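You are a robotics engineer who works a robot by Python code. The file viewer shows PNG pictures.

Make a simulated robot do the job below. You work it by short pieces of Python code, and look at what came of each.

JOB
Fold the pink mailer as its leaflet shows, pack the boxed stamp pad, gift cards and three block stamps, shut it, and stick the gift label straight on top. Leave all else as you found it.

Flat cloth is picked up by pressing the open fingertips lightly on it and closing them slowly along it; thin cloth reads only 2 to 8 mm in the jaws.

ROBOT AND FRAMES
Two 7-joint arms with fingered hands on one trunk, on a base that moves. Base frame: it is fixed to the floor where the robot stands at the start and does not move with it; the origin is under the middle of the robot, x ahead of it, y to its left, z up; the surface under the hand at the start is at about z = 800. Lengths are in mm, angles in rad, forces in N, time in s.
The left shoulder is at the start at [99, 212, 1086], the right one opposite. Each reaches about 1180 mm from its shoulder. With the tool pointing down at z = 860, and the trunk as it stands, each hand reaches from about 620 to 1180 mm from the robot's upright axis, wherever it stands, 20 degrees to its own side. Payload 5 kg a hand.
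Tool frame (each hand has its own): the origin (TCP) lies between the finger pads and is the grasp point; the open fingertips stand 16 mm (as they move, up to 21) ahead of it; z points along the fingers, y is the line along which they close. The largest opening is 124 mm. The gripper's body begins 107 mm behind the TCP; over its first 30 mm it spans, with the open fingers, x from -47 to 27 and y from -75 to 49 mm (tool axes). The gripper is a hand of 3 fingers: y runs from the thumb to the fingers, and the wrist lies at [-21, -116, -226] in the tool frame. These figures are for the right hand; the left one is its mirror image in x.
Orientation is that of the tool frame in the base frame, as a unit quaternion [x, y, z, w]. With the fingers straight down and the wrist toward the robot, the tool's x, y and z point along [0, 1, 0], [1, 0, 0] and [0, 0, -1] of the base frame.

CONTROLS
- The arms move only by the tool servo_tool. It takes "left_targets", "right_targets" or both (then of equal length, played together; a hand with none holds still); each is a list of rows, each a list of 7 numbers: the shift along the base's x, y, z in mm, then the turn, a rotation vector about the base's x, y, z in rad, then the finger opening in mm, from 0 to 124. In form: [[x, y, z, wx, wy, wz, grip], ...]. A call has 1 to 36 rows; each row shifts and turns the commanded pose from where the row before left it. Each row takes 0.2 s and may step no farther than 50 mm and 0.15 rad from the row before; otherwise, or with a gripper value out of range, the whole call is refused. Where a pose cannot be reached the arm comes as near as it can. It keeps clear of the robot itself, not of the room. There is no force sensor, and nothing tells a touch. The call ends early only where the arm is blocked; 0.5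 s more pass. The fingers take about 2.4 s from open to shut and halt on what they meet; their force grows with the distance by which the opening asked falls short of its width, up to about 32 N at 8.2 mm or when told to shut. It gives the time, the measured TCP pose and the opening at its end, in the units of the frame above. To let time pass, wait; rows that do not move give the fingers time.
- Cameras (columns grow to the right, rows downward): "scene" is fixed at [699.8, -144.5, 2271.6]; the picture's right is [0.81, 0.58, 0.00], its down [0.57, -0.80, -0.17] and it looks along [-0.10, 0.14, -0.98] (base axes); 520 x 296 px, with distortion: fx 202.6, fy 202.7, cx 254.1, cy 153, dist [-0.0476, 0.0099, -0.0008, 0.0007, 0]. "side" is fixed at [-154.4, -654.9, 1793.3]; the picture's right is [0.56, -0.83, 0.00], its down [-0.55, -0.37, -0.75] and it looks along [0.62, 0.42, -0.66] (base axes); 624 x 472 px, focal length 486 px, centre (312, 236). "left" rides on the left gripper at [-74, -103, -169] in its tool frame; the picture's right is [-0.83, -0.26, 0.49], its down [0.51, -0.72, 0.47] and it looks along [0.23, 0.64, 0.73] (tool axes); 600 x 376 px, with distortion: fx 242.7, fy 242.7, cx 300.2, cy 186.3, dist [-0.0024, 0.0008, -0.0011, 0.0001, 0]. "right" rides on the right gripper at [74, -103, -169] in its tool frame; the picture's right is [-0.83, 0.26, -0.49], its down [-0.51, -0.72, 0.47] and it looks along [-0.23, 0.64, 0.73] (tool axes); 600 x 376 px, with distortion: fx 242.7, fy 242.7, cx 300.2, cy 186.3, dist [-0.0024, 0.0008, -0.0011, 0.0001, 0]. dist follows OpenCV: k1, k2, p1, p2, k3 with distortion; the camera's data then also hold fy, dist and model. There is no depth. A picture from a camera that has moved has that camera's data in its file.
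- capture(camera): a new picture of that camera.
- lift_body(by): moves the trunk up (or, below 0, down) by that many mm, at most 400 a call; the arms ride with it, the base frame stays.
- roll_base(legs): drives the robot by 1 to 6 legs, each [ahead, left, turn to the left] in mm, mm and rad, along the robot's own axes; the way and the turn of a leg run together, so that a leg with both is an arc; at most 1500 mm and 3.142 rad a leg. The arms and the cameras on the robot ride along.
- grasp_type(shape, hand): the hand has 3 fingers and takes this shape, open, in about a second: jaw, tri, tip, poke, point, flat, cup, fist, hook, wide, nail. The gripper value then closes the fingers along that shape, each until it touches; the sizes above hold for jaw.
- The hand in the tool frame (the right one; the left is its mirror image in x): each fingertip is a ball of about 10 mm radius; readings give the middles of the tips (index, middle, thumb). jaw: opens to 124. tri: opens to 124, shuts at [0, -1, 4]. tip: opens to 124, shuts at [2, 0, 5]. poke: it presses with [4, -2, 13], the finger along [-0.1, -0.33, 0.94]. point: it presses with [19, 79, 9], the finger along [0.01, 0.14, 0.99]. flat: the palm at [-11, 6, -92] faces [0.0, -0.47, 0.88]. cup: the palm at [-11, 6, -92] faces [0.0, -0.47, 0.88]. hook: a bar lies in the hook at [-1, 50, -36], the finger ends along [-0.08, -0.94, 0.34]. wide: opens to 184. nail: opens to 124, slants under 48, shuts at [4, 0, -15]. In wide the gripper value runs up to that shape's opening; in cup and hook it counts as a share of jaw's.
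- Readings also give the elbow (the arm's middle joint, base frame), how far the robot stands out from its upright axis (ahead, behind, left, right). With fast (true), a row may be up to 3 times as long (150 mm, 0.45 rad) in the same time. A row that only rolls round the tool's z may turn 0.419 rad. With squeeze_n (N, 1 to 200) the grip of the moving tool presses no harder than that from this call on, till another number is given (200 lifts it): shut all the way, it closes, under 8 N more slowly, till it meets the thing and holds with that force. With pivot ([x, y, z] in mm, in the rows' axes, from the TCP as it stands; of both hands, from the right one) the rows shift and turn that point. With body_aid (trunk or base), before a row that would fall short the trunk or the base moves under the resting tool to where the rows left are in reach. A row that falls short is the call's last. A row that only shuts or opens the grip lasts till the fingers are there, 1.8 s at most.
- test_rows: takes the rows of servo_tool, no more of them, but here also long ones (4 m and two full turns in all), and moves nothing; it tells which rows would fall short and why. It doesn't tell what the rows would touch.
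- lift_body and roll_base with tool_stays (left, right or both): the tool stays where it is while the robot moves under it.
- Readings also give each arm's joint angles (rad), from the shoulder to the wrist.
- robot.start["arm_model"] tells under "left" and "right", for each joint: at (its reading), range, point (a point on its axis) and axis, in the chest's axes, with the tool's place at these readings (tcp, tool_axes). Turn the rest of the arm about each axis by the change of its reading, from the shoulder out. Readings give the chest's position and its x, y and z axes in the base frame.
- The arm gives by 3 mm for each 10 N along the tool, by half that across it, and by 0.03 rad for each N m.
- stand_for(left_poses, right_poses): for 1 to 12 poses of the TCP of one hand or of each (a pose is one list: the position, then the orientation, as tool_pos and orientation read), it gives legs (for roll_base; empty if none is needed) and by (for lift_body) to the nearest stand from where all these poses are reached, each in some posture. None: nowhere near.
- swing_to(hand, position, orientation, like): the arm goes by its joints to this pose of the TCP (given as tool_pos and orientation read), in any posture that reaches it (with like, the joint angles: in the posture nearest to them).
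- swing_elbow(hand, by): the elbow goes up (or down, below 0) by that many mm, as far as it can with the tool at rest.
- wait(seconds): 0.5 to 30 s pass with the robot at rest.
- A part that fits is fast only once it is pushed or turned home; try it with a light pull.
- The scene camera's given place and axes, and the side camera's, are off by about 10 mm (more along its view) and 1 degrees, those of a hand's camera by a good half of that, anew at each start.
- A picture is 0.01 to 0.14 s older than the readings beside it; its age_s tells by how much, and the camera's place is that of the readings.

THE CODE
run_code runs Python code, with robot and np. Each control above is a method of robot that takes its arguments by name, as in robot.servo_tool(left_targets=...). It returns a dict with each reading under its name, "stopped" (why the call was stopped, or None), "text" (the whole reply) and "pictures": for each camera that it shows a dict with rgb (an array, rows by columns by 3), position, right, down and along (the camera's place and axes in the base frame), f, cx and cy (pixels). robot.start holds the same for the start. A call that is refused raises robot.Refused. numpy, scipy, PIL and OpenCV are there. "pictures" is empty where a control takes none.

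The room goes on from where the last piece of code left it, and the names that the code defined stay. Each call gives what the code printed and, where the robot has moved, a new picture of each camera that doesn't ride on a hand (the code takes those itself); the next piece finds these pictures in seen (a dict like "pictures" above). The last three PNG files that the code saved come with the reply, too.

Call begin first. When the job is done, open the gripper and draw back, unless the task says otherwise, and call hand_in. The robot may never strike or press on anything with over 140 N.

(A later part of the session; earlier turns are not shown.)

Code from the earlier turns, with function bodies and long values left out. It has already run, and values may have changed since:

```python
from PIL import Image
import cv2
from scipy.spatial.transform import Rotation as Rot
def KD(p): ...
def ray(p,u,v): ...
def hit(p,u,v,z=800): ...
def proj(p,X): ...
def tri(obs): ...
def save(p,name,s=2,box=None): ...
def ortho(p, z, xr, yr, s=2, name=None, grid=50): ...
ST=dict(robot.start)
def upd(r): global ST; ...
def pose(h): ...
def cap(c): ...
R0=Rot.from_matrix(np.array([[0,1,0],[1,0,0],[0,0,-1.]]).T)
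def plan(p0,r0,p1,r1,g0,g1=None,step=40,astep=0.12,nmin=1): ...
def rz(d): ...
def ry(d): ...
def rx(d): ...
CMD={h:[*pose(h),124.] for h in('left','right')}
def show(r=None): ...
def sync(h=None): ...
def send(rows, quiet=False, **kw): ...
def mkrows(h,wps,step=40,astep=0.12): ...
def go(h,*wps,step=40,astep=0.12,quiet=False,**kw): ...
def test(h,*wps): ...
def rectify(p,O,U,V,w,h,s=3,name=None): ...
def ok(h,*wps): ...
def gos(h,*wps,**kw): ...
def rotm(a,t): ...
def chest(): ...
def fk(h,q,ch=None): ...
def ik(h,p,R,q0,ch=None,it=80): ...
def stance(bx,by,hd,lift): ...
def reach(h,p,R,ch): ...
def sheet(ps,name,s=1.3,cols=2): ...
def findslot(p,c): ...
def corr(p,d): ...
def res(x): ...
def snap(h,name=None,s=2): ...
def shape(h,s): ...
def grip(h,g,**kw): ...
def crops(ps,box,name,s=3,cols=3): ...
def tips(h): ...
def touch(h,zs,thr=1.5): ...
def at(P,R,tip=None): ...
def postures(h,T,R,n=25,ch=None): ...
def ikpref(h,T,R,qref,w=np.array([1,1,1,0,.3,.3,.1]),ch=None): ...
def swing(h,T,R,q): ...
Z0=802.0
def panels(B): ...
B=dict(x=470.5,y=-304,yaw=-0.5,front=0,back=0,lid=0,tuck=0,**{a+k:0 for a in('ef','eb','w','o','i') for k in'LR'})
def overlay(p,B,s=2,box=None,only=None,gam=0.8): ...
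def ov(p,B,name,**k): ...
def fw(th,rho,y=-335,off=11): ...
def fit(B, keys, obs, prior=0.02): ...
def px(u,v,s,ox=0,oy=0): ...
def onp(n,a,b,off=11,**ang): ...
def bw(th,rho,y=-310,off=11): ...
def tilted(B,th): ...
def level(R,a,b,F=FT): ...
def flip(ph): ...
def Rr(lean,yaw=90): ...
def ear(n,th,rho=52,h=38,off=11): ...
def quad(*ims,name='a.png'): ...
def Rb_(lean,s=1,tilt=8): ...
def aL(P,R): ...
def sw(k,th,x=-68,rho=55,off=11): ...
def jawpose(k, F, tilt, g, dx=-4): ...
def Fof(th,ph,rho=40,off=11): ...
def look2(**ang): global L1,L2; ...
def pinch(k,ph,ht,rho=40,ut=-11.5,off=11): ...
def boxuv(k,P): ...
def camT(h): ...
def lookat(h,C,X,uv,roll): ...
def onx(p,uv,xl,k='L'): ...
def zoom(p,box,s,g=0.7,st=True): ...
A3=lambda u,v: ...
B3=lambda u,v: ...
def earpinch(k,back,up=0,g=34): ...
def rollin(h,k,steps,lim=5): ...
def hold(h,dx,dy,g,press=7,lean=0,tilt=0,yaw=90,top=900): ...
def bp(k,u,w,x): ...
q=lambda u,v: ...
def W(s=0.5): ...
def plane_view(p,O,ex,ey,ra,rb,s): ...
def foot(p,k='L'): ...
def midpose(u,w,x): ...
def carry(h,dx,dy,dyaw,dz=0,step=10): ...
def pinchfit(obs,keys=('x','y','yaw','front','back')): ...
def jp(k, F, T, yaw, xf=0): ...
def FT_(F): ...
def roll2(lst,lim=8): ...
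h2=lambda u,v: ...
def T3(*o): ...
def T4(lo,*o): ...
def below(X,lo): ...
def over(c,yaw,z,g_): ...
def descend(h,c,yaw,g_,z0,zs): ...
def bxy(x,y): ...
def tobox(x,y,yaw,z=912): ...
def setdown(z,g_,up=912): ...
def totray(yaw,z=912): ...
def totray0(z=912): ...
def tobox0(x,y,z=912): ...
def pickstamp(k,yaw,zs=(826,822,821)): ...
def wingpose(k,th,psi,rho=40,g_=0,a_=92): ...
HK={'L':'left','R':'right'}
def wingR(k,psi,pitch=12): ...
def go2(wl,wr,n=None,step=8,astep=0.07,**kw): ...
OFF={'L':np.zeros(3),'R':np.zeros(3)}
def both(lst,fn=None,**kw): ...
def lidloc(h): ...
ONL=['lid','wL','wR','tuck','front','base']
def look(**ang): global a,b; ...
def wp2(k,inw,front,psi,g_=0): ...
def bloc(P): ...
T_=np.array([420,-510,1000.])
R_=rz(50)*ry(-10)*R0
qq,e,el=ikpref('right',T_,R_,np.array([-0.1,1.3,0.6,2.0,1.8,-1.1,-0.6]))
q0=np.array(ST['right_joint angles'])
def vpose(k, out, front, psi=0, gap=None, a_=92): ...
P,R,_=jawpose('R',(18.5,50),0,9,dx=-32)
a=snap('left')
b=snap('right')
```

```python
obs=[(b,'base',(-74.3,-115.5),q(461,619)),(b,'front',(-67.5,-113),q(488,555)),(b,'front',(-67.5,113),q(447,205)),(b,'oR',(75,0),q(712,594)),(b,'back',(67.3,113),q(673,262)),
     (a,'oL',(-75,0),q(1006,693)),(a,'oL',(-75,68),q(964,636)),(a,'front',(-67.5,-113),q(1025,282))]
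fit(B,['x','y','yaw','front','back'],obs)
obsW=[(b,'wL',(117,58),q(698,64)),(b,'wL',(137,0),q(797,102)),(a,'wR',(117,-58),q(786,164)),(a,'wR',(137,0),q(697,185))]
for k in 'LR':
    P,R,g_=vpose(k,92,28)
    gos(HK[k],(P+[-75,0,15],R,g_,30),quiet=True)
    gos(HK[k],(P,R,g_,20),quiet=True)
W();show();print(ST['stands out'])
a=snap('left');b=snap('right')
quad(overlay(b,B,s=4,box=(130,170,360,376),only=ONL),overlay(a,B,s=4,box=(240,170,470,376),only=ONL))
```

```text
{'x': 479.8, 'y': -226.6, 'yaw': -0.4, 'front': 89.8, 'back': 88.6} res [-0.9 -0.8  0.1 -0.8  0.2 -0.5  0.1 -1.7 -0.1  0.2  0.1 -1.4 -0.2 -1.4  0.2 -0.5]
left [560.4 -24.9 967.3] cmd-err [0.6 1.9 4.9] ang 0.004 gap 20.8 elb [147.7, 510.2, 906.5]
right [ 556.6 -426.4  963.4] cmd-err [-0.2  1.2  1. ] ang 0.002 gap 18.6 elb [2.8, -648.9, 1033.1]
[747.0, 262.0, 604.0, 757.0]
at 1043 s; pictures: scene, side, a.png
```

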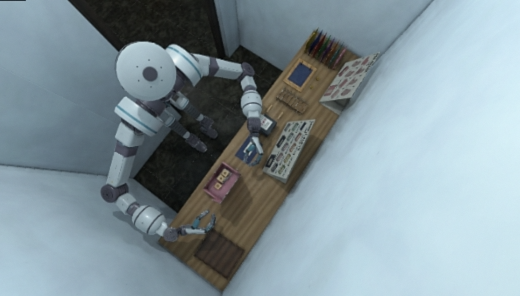

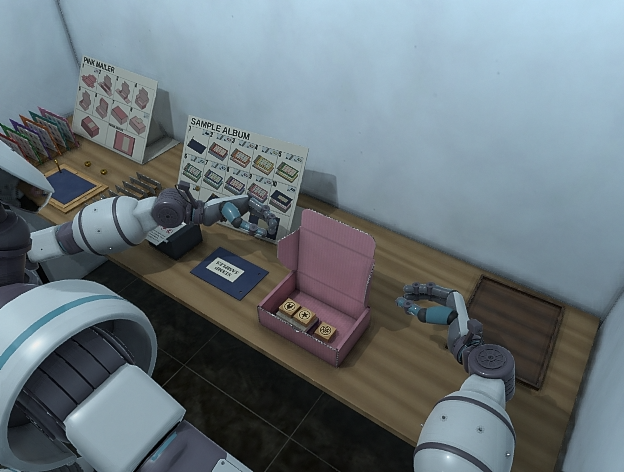

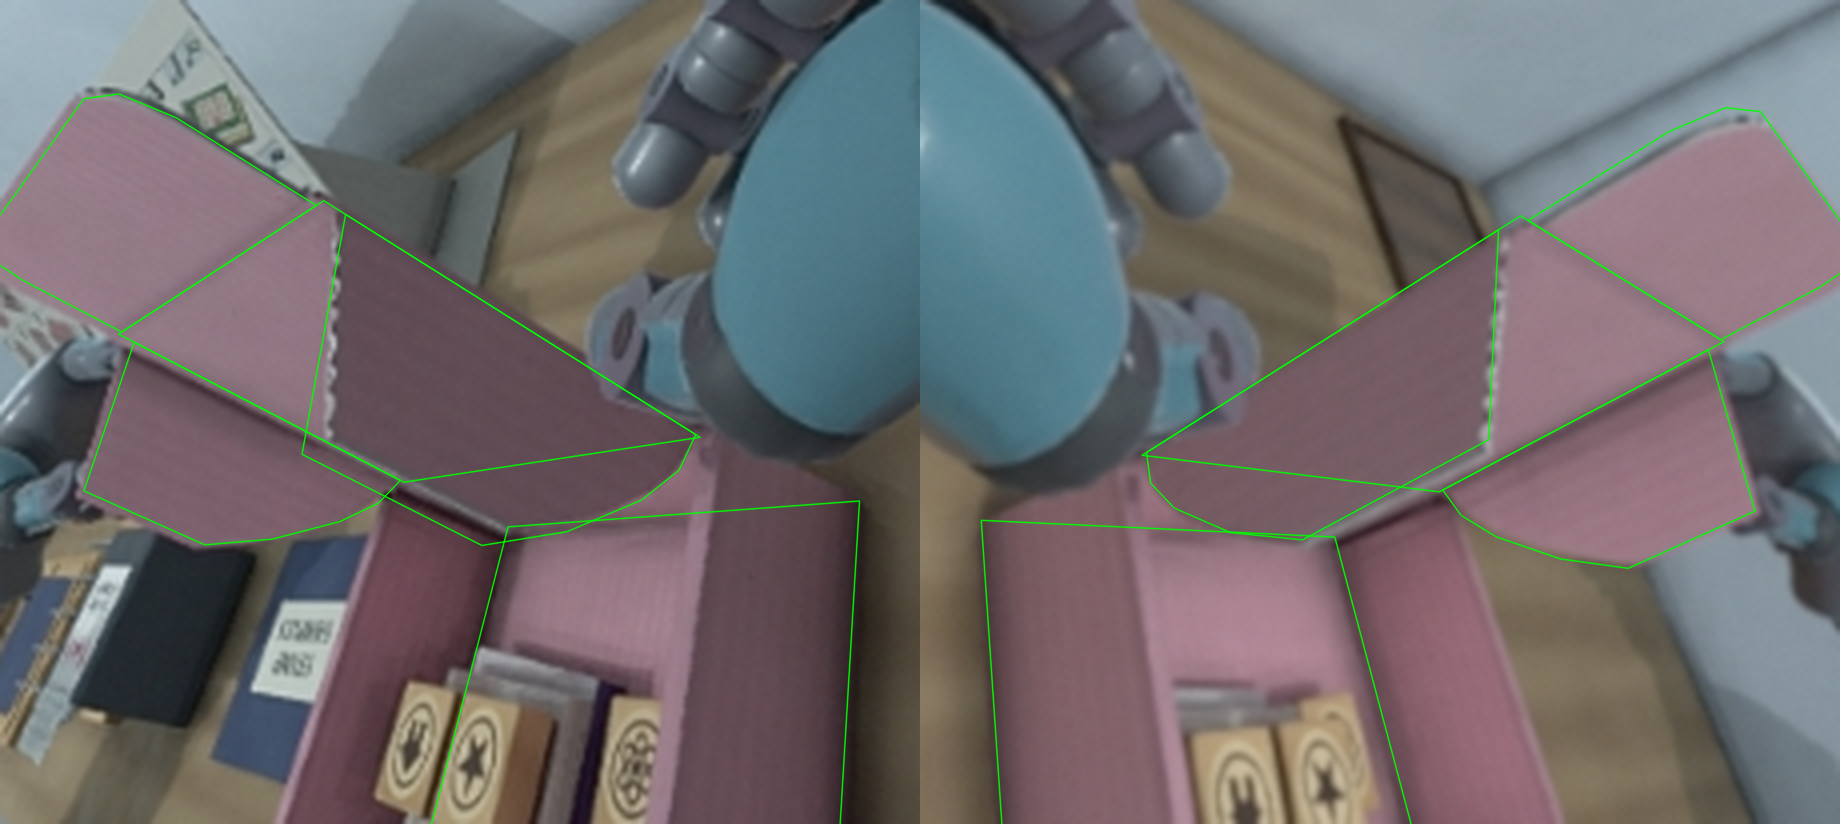

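```python
qb=lambda u,v:px(u,v,4,130,170);qa=lambda u,v:px(u-920,v,4,240,170)
obs2=obsW+[(b,'wR',(117,-58),qb(329,440)),(b,'wR',(137,0),qb(338,210)),(b,'wL',(117,58),qb(78,494)),(a,'wL',(117,58),qa(1484,449)),(a,'wL',(137,0),qa(1507,230)),(a,'wR',(117,-58),qa(1758,512))]
fit(B,['lid','wL','wR'],obs2)
print(lidloc('left'),lidloc('right'))
```

```text
{'lid': -5.0, 'wL': 63.4, 'wR': 75.4} res [-0.2  0.1  0.   0.6 -0.1 -1.9 -1.2  0.5 -0.1  1.5  1.2  1.9  1.2 -0.2  1.1 -1.2 -1.7  0.8  0.6 -0.4]
[[105.1 195.6 -11.1]
 [ 81.1 200.8 -11.8]
 [ 97.4 199.2  27.7]] [[ 100.3 -192.9  -10.9]
 [  77.3 -197.7  -10.7]
 [  93.7 -196.1   28.6]]
at 1043 s; pictures: none, as the robot has not moved
```

```python
for k in 'LR': OFF[k]=-(pose(HK[k])[0]-CMD[HK[k]][0])*0.8
def tb(th,rho=42): c_,s_=np.cos(np.radians(th)),np.sin(np.radians(th));return (rho*c_+10*s_,rho*s_-10*c_)
def wing_est():
    out=[]
    for h in('left','right'):
        t=lidloc(h)[2];o_=abs(t[1])-105;f_=t[2];r_=np.hypot(o_,f_);out.append(np.degrees(np.arctan2(f_,o_)+np.arcsin(min(1,9.5/r_))))
    return np.round(out,1)
both([(45,30),tb(63),tb(78),tb(92)],fn=vpose,step=6,squeeze_n=200);W();show();print(lidloc('left'),lidloc('right'),wing_est())
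def look3(**ang):
    global a,b
    B.update(ang);a=snap('left');b=snap('right')
    return overlay(b,B,s=3,box=(60,130,360,376),only=ONL),overlay(a,B,s=3,box=(240,130,540,376),only=ONL)
ims=list(look3(wL=88,wR=88))
both([tb(103),tb(114)],fn=vpose,step=4);W();show();print(lidloc('left'),lidloc('right'),wing_est())
ims+=look3(wL=108,wR=108)
quad(*ims)
```

```text
left [ 551.3 -111.1  962.9] cmd-err [0.5 0.6 3.6] ang 0.004 gap 35.9 elb [162.3, 429.6, 858.1]
right [ 548.8 -344.5  962.5] cmd-err [-0.9  0.5  0.1] ang 0.001 gap 31.7 elb [2.3, -644.9, 1029.5]
[[ 99.7 109.9 -10.6]
 [ 75.7 115.5 -10.3]
 [ 91.5 112.9  45.1]] [[  99.4 -111.2   -9.3]
 [  74.8 -115.8  -10. ]
 [  91.  -113.5   44.8]] [92.1 91.3]
left [ 551.  -126.7  961.4] cmd-err [0.4 1.4 2.1] ang 0.004 gap 34.4 elb [168.4, 411.9, 852.9]
right [ 549.3 -327.2  962.5] cmd-err [-0.5  1.3  0.1] ang 0.005 gap 34.1 elb [1.8, -640.4, 1023.6]
[[ 98.2  94.3 -10.6]
 [ 74.2  99.9 -10.3]
 [ 90.5  96.7  44. ]] [[ 99.5 -93.8  -9.7]
 [ 75.4 -98.7 -11. ]
 [ 90.8 -96.5  44.5]] [113.  112.9]
at 1050 s; pictures: scene, side, a.png
```

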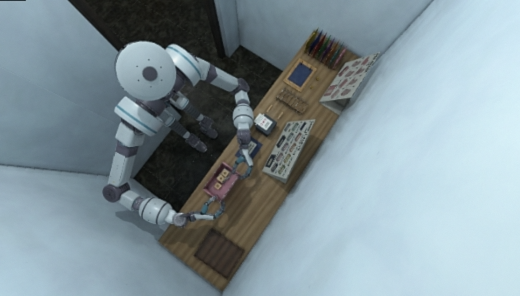

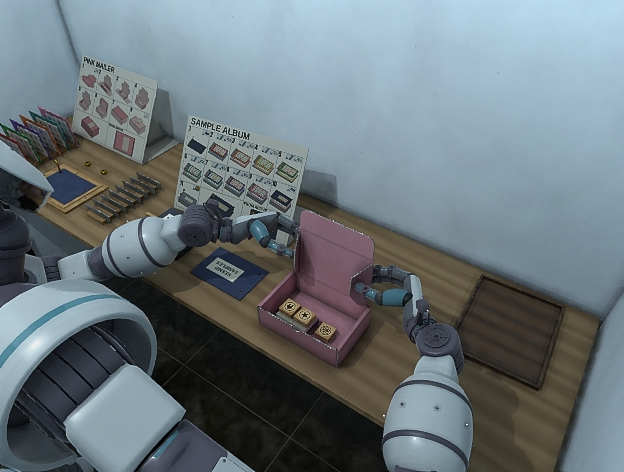

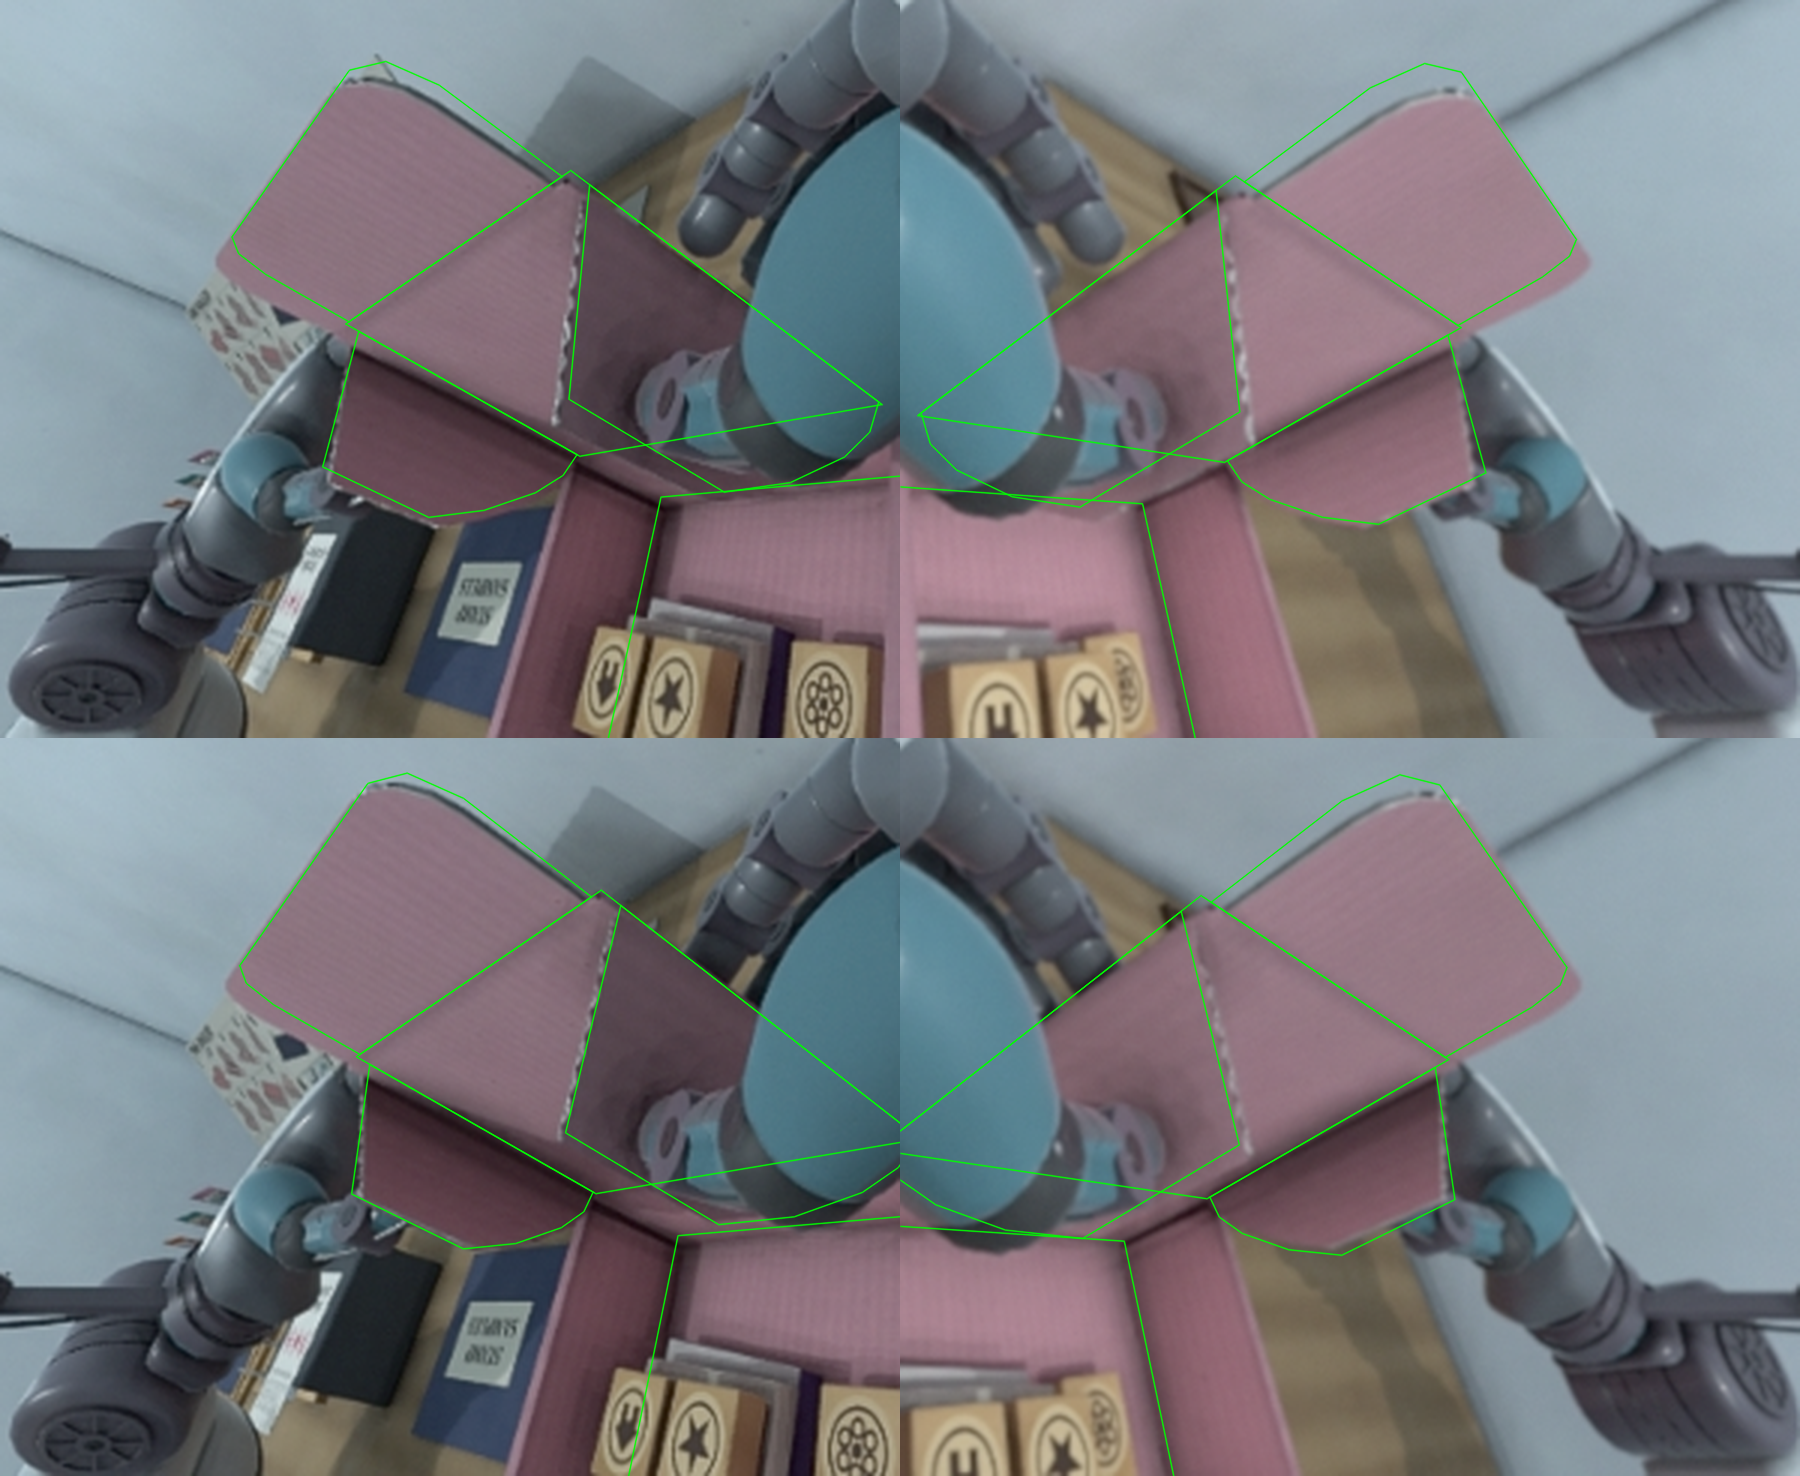

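```python
show()
print(B)
print(wing_est())
```

```text
left [ 551.  -126.7  961.4] cmd-err [0.4 1.4 2.1] ang 0.004 gap 34.4 elb [168.4, 411.9, 852.9]
right [ 549.3 -327.2  962.5] cmd-err [-0.5  1.3  0.1] ang 0.005 gap 34.1 elb [1.8, -640.4, 1023.6]
{'x': 479.77058912625904, 'y': -226.59630277764376, 'yaw': -0.42341544397536796, 'front': 89.823313297437, 'back': 88.56792280520844, 'lid': -5.0372023186984904, 'tuck': 0, 'efL': 90, 'efR': 90, 'ebL': 90, 'ebR': 90, 'wL': 108, 'wR': 108, 'oL': 90, 'oR': 90, 'iL': 180, 'iR': 180}
[113.  112.9]
at 1050 s; pictures: none, as the robot has not moved
```

```python
both([tb(122)],fn=vpose,step=3)
show();print(wing_est())
a=snap('left');b=snap('right')
from PIL import Image
im=np.vstack([a['rgb'],b['rgb']])
Image.fromarray(im).resize((1200,1504),Image.LANCZOS).save('v.png')
```

```text
left [ 551.3 -131.9  963.7] cmd-err [-0.   2.1  4.5] ang 0.004 gap 29.2 elb [170.7, 408.7, 850.7]
right [ 551.5 -322.3  962.5] cmd-err [0.9 0.4 0.2] ang 0.002 gap 31.0 elb [3.6, -640.9, 1025.6]
[120.7 121.6]
at 1051 s; pictures: scene, side, v.png
```

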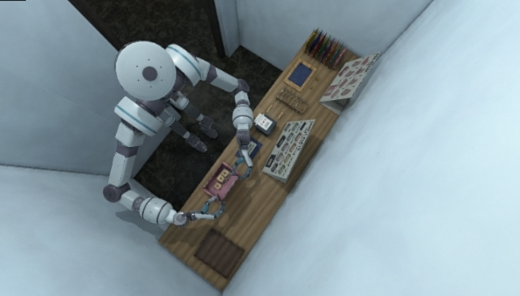

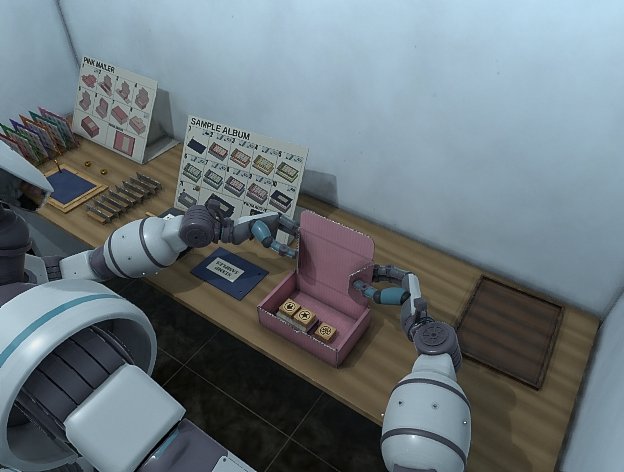

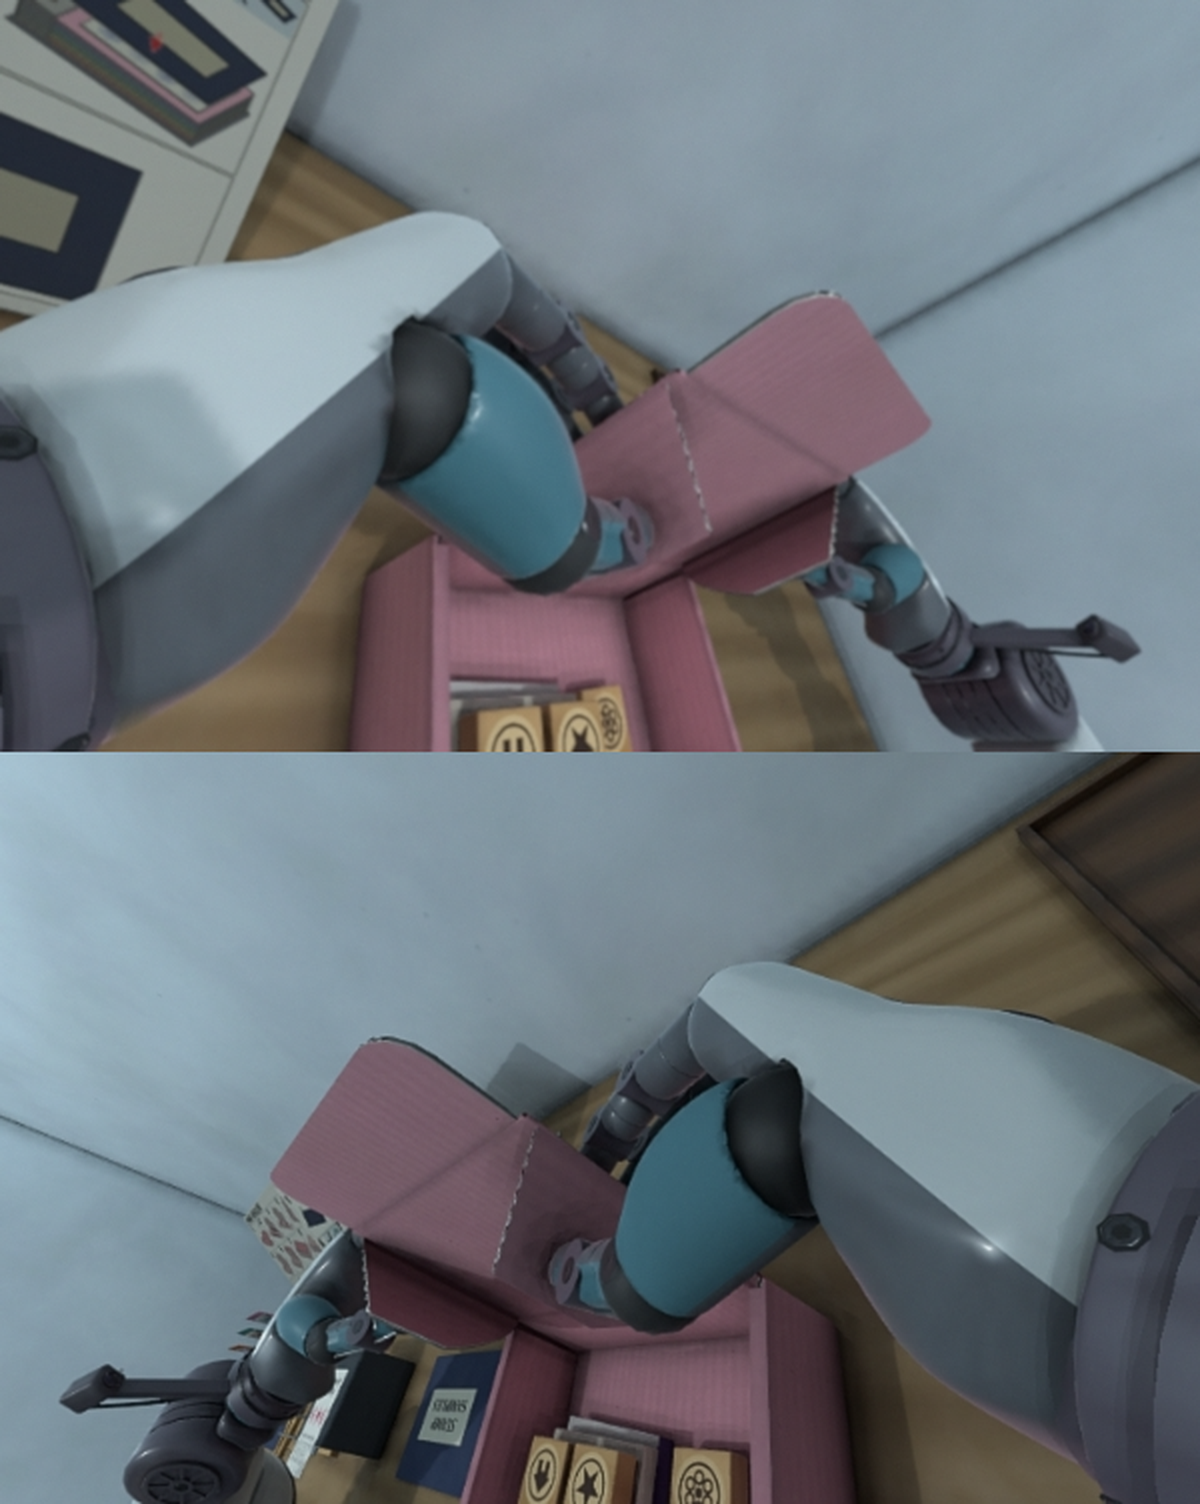

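```python
both([tb(129)],fn=vpose,step=3)
show();print(wing_est())
a=snap('left');b=snap('right')
im=np.vstack([a['rgb'],b['rgb']])
Image.fromarray(im).resize((1200,1504),Image.LANCZOS).save('v.png')
```

```text
left [ 553.  -137.9  962.7] cmd-err [0.7 1.  3.6] ang 0.003 gap 28.9 elb [170.6, 403.3, 849.5]
right [ 552.9 -318.2  961.8] cmd-err [ 1.3 -0.4 -0.4] ang 0.003 gap 29.0 elb [8.1, -638.6, 1023.4]
[127.7 129.4]
at 1052 s; pictures: scene, side, v.png
```

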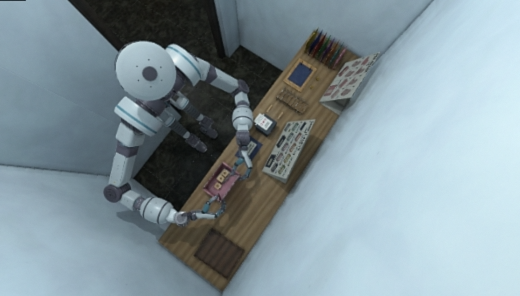

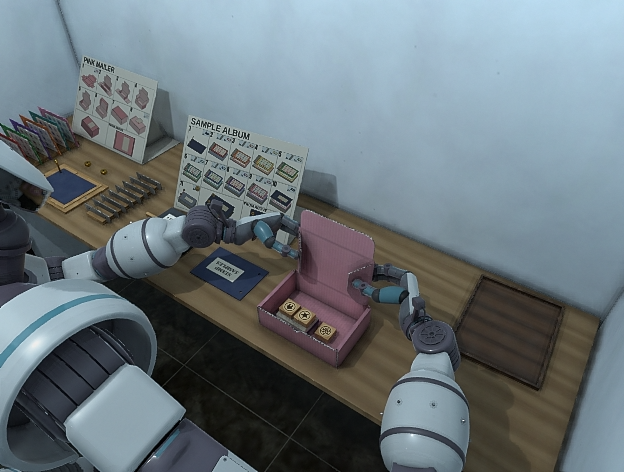

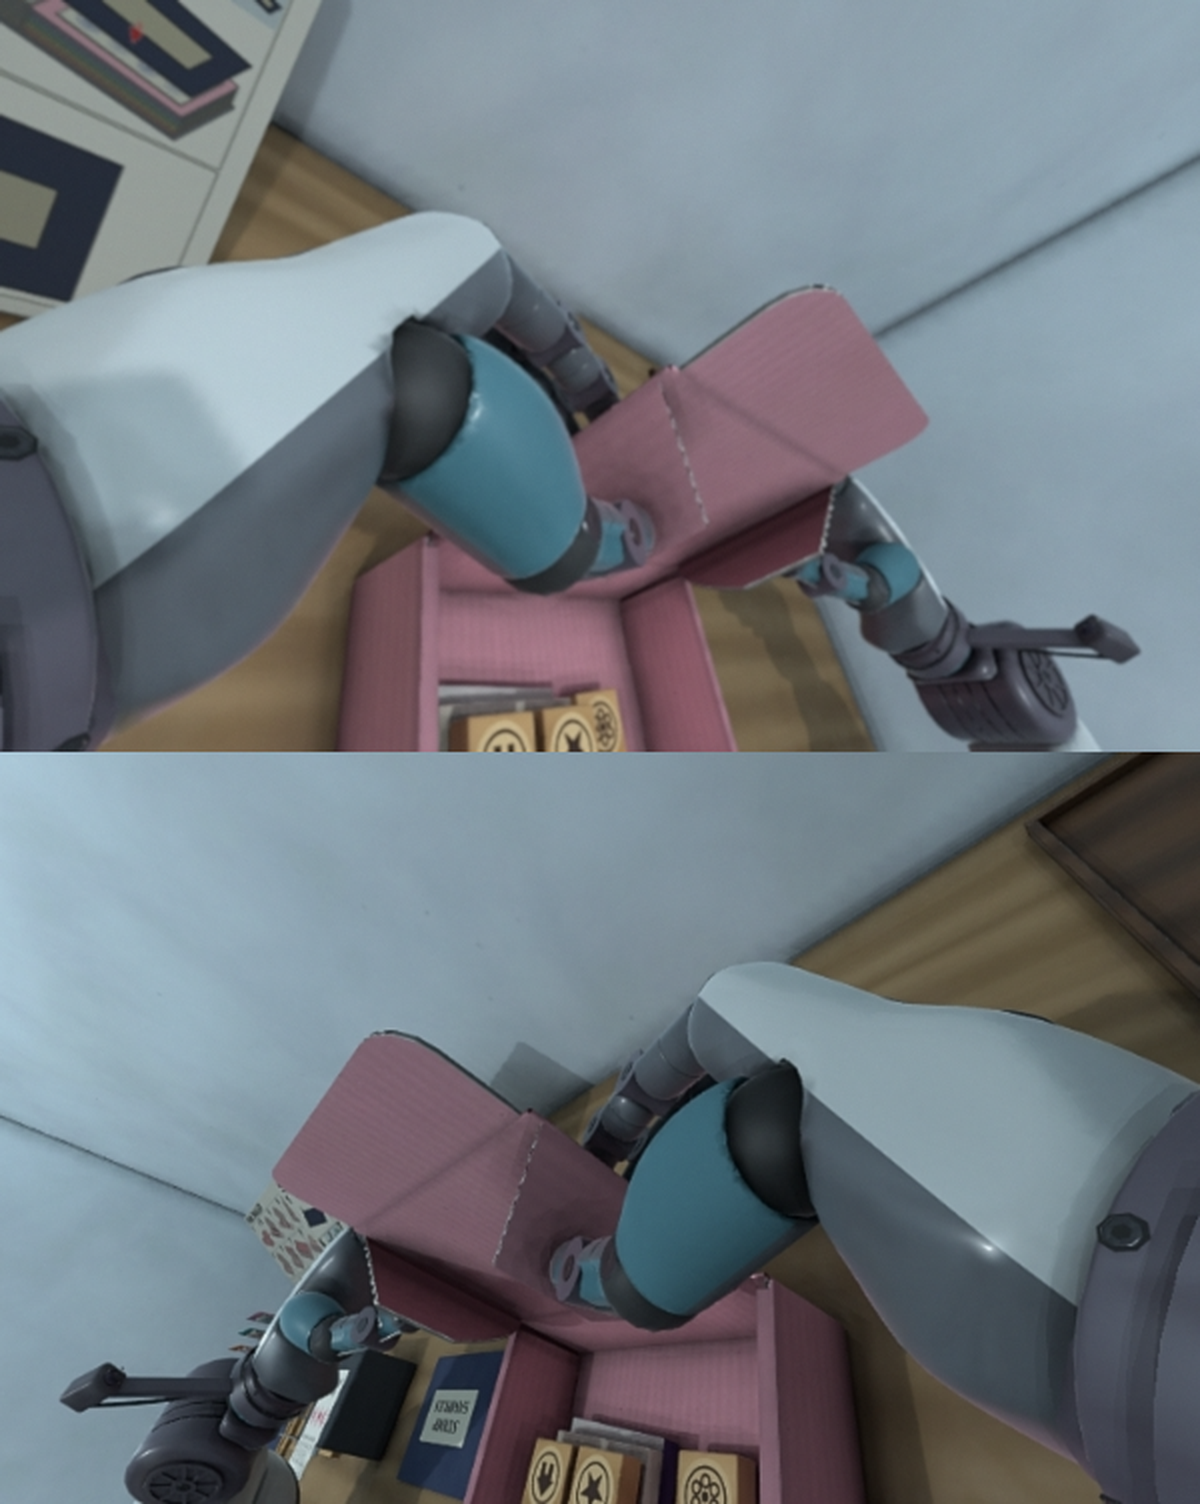

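```python
both([tb(110),tb(90),(45,32),(92,30)],fn=vpose,step=5)
show()
A,Bb=look3(wL=88,wR=88)
print(type(A))
```

```text
left [558.5 -26.1 961.9] cmd-err [1.  2.1 3.3] ang 0.004 gap 19.6 elb [144.6, 510.9, 908.6]
right [ 556.2 -427.9  960.4] cmd-err [ 1.   0.6 -1.3] ang 0.004 gap 21.1 elb [-0.1, -647.0, 1029.1]
<class 'numpy.ndarray'>
at 1057 s; pictures: scene, side
```

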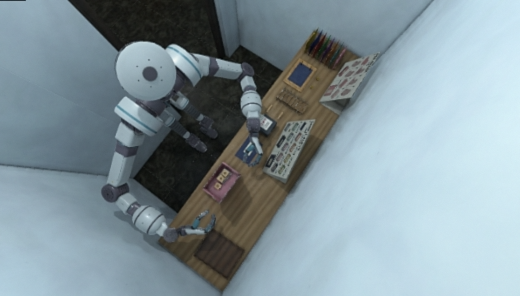

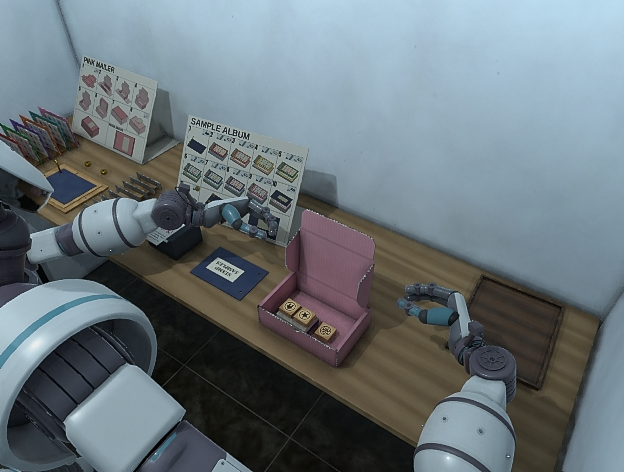

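```python
print(A.shape,Bb.shape)
Image.fromarray(np.vstack([A,Bb])).save('v.png')
```

```text
(738, 900, 3) (738, 900, 3)
at 1057 s; pictures: v.png
```

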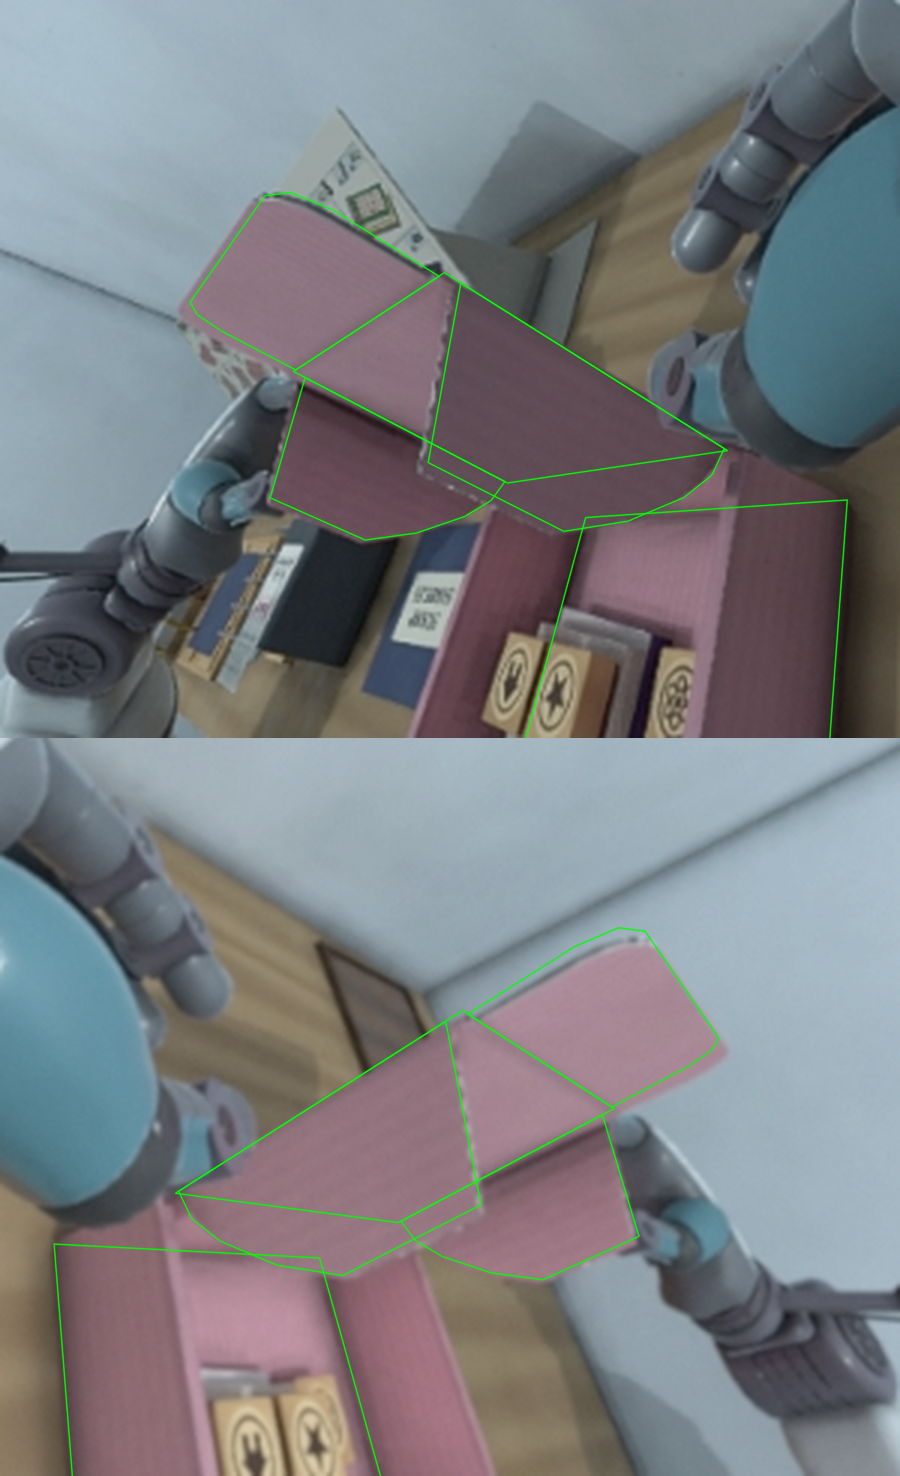

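```python
pr=lambda u,v:px(u,v,3,60,130)
pl=lambda u,v:px(u,v-738,3,240,130)
obs=[(b,'wR',(117,-58),pr(420,468)),(b,'wL',(117,58),pr(267,499)),(a,'wL',(117,58),pl(483,1212)),(a,'wR',(117,-58),pl(641,1238)),
(b,'wR',(137,0),pr(453,284)),(a,'wL',(137,0),pl(449,1026)),
(b,'tuck',((62,-80),(62,80)),pr(215,252)),(a,'tuck',((62,-80),(62,80)),pl(687,996)),
(b,'base',(74.3,-115.5),pr(846,500)),(a,'base',(74.3,115.5),pl(55,1244))]
fit(B,['wL','wR','lid','tuck'],obs)
print(tri([(b,*pr(420,468)),(a,*pl(641,1238))]),tri([(b,*pr(267,499)),(a,*pl(483,1212))]))
X1=tri([(b,*pr(420,468)),(a,*pl(641,1238))])[0];X2=tri([(b,*pr(267,499)),(a,*pl(483,1212))])[0]
print(bloc(X1),bloc(X2))
```

```text
{'wL': 89.2, 'wR': 92.6, 'lid': -4.2, 'tuck': 3.4} res [ 0.6  0.4  0.9  0.7 -0.2 -0.4 -1.4  0.4  1.6  0.9 -0.4 -0.3  2.1 -1.3  0.3 -0.2 -0.5 -0.1]
(array([ 508.9, -331.3,  993. ]), [0.2801868335934245, 0.2801868335935009]) (array([ 510.4, -119.3,  992.4]), [0.7720050892921326, 0.7720050892921109])
[[  29.9 -104.5  191. ]] [[ 29.9 107.5 190.4]]
at 1057 s; pictures: none, as the robot has not moved
```

```python
B.update(wL=90,wR=91)
def sideR(pitch):
    Rb=rz(B['yaw']);y=np.array([1.,0,0]);z=np.array([0,-np.cos(np.radians(pitch)),-np.sin(np.radians(pitch))])
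    return Rb*Rot.from_matrix(np.c_[np.cross(y,z),y,z])
print((sideR(12)*CMD['left'][1].inv()).magnitude())
RH=sideR(32)
print(ok('left',([480,-30,940],RH,20),([480,-70,885],RH,20),([480,-150,836],RH,20)))
```

```text
0.11291022774221839
True
at 1057 s; pictures: scene, side
```

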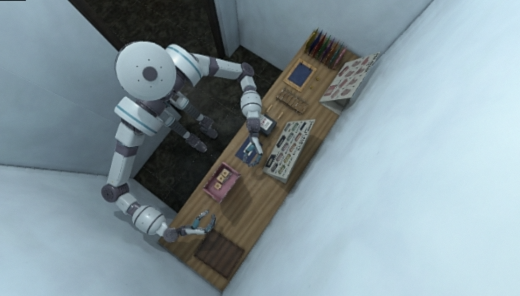

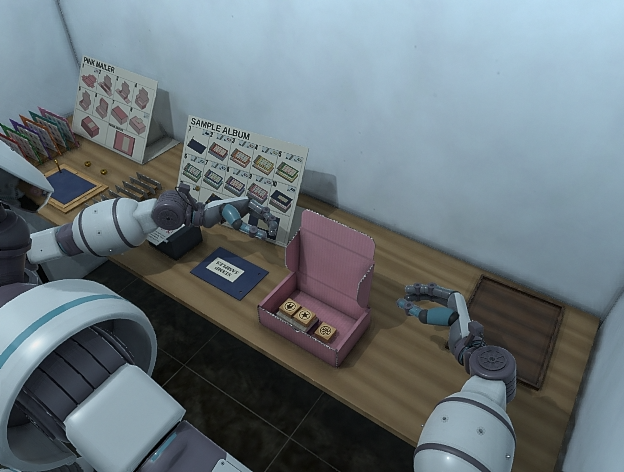

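```python
gos('left',([480,-30,950],RH,20),step=20)
shape('left','wide')
grip('left',152)
grip('left',184)
print(ST['left_joint angles'])
a=snap('left');save(a,'v.png',2)
```

```text
left [480.4 -28.  952. ] cmd-err [0.4 2.  2. ] ang 0.004 gap 19.6 elb [130.7, 525.6, 910.7]
right [ 556.5 -428.1  960.4] cmd-err [ 1.3  0.4 -1.3] ang 0.004 gap 21.1 elb [2.8, -642.0, 1032.8]
wide [[-8.7, 97.2, -16.4], [16.1, 99.2, -16.0], [0.8, -101.0, -16.2]] 175.7 None
gap 151.5 [[-9.1, 84.1, -4.0], [14.5, 85.9, -4.1], [-0.8, -86.0, -6.3]]
gap 183.0 [[-9.1, 101.4, -18.9], [16.6, 102.0, -18.7], [1.3, -102.1, -18.9]]
[0.913, 0.761, -0.709, 2.285, 0.693, -0.826, 1.461]
at 1062 s; pictures: scene, side, v.png
```

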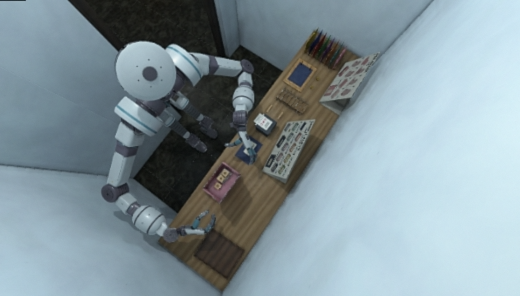

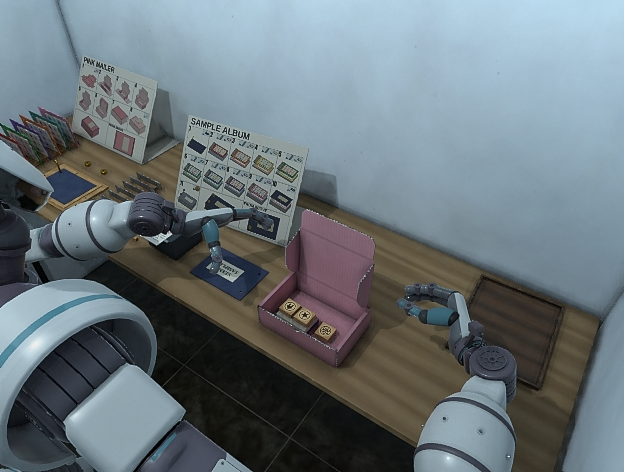

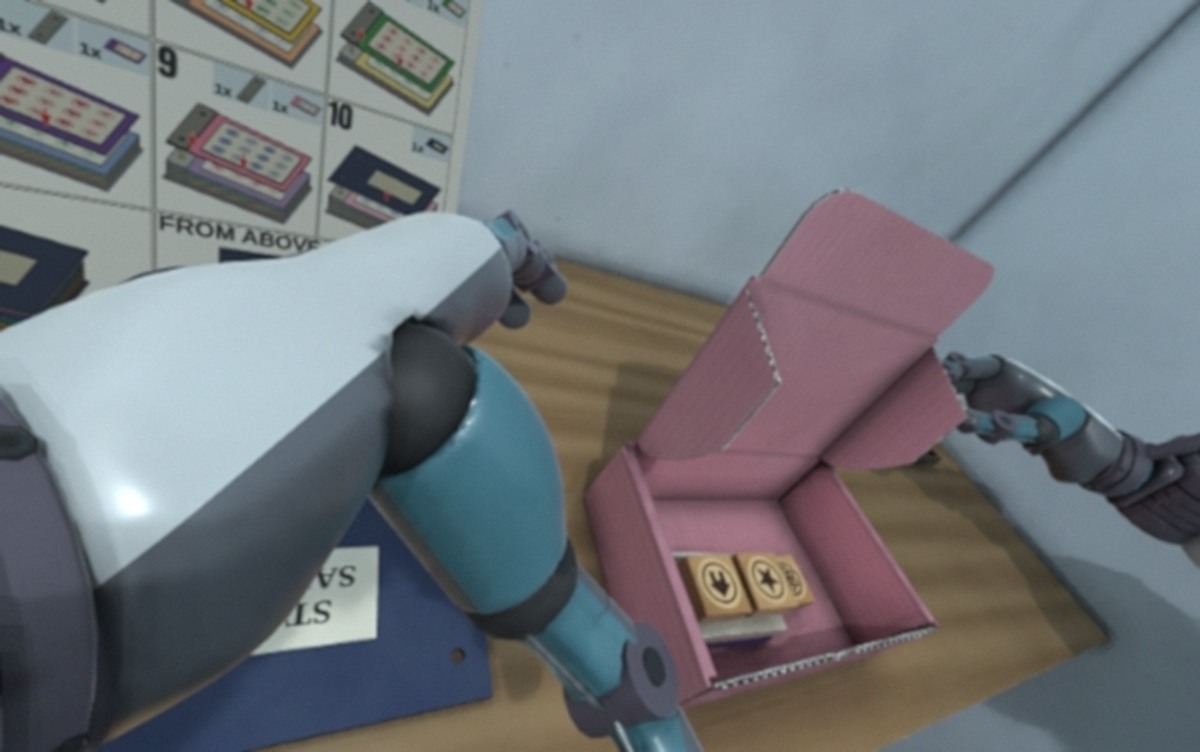

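```python
grip('left',150)
a=snap('left');s_=cap('side');sc=cap('scene')
P,R=pose('left')
def toolplane(p,x0,s=4):
    ys=np.arange(-130,130,1/s);zs=np.arange(-150,30,1/s)
    Y,Z=np.meshgrid(ys,zs)
    pts=P+R.apply(np.c_[np.full(Y.size,x0),Y.ravel(),Z.ravel()])
    uv=proj(p,pts).reshape(*Y.shape,2).astype(np.float32)
    im=cv2.remap(p['rgb'],uv[...,0],uv[...,1],cv2.INTER_CUBIC)
    for y in range(-125,130,25):
        cv2.line(im,(int((y+130)*s),0),(int((y+130)*s),im.shape[0]),(0,255,0) if abs(y)!=75 else (255,0,0),1)
    for z in range(-150,30,25):
        cv2.line(im,(0,int((z+150)*s)),(im.shape[1],int((z+150)*s)),(0,255,0) if z else (255,0,0),1)
    return im
Image.fromarray(np.vstack([toolplane(a,0),toolplane(s_,0)])).save('v.png')
```

```text
gap 149.7 [[-9.3, 84.0, -4.2], [15.6, 84.7, -2.9], [-0.2, -84.5, -5.1]]
at 1064 s; pictures: scene, side, v.png
```

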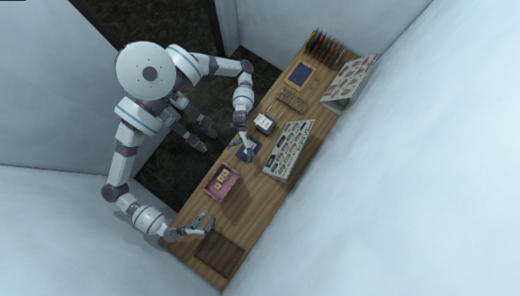

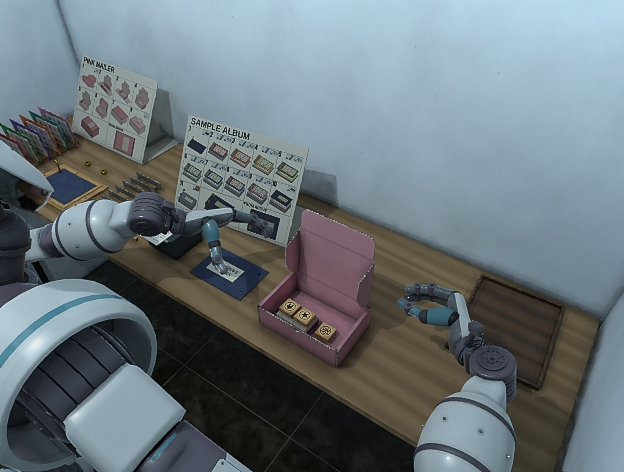

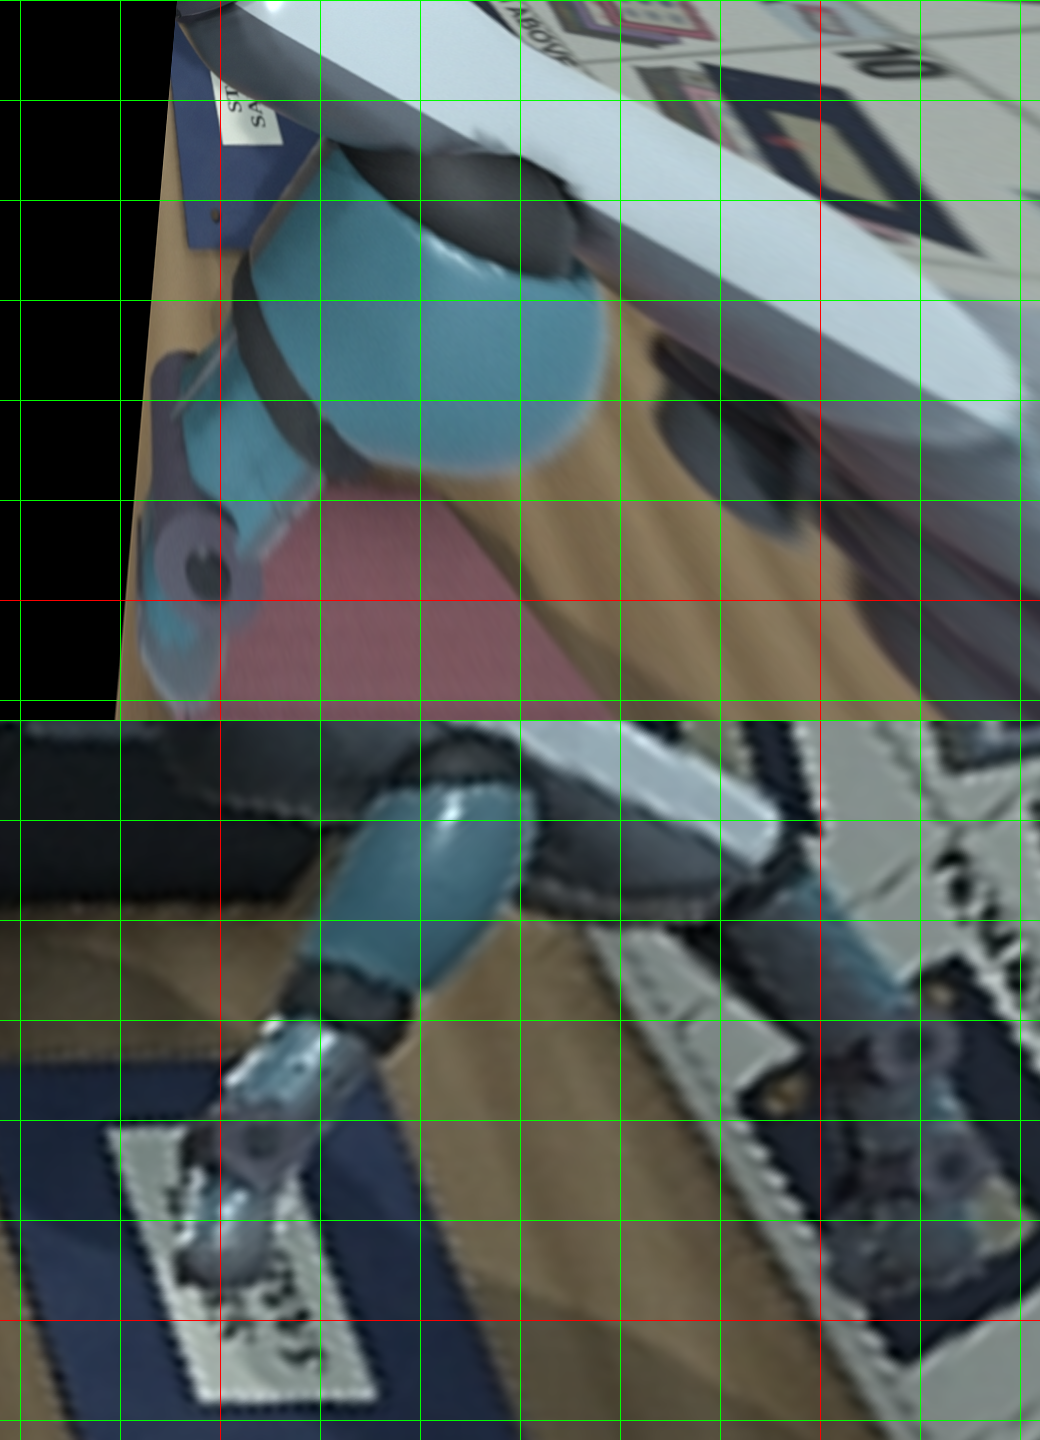

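```python
RH=rz(-3)*sideR(32)
mid=bxy(0,115.5-18)+[0,0,Z0+33]
TH=mid+RH.apply([0,0,4.5])
print(TH,Z0)
gos('left',(TH+[0,70,60],RH,184),(TH+[0,25,12],RH,184),step=15)
print(bloc(tips('left')))
go('left',(TH+[0,-1.5,-1.5],RH,184),step=8)
print(bloc(tips('left')))
a=snap('left');Image.fromarray(overlay(a,B,2,only=ONL+['front','oL'] if isinstance(ONL,list) else None)).save('v.png')
```

```text
[ 480.3 -132.9  832.6] 802.0
left [ 480.9 -105.3  846.7] cmd-err [0.6 2.6 2.1] ang 0.004 gap 183.3 elb [127.0, 458.6, 857.9]
right [ 556.3 -428.3  960.4] cmd-err [ 1.1  0.2 -1.3] ang 0.004 gap 21.1 elb [2.8, -642.0, 1032.8]
[[ 101.7  128.1   62.1]
 [ 102.6  139.3   41. ]
 [-101.8  143.    53.7]]
left [ 480.6 -131.8  835.1] cmd-err [0.3 2.6 4. ] ang 0.004 gap 183.6 elb [129.2, 432.3, 841.5]
right [ 556.2 -428.2  960.5] cmd-err [ 1.   0.3 -1.2] ang 0.004 gap 21.1 elb [2.8, -642.0, 1032.8]
[[ 101.6  101.6   50.5]
 [ 102.5  112.8   29.4]
 [-101.7  117.6   44. ]]
at 1067 s; pictures: scene, side, v.png
```

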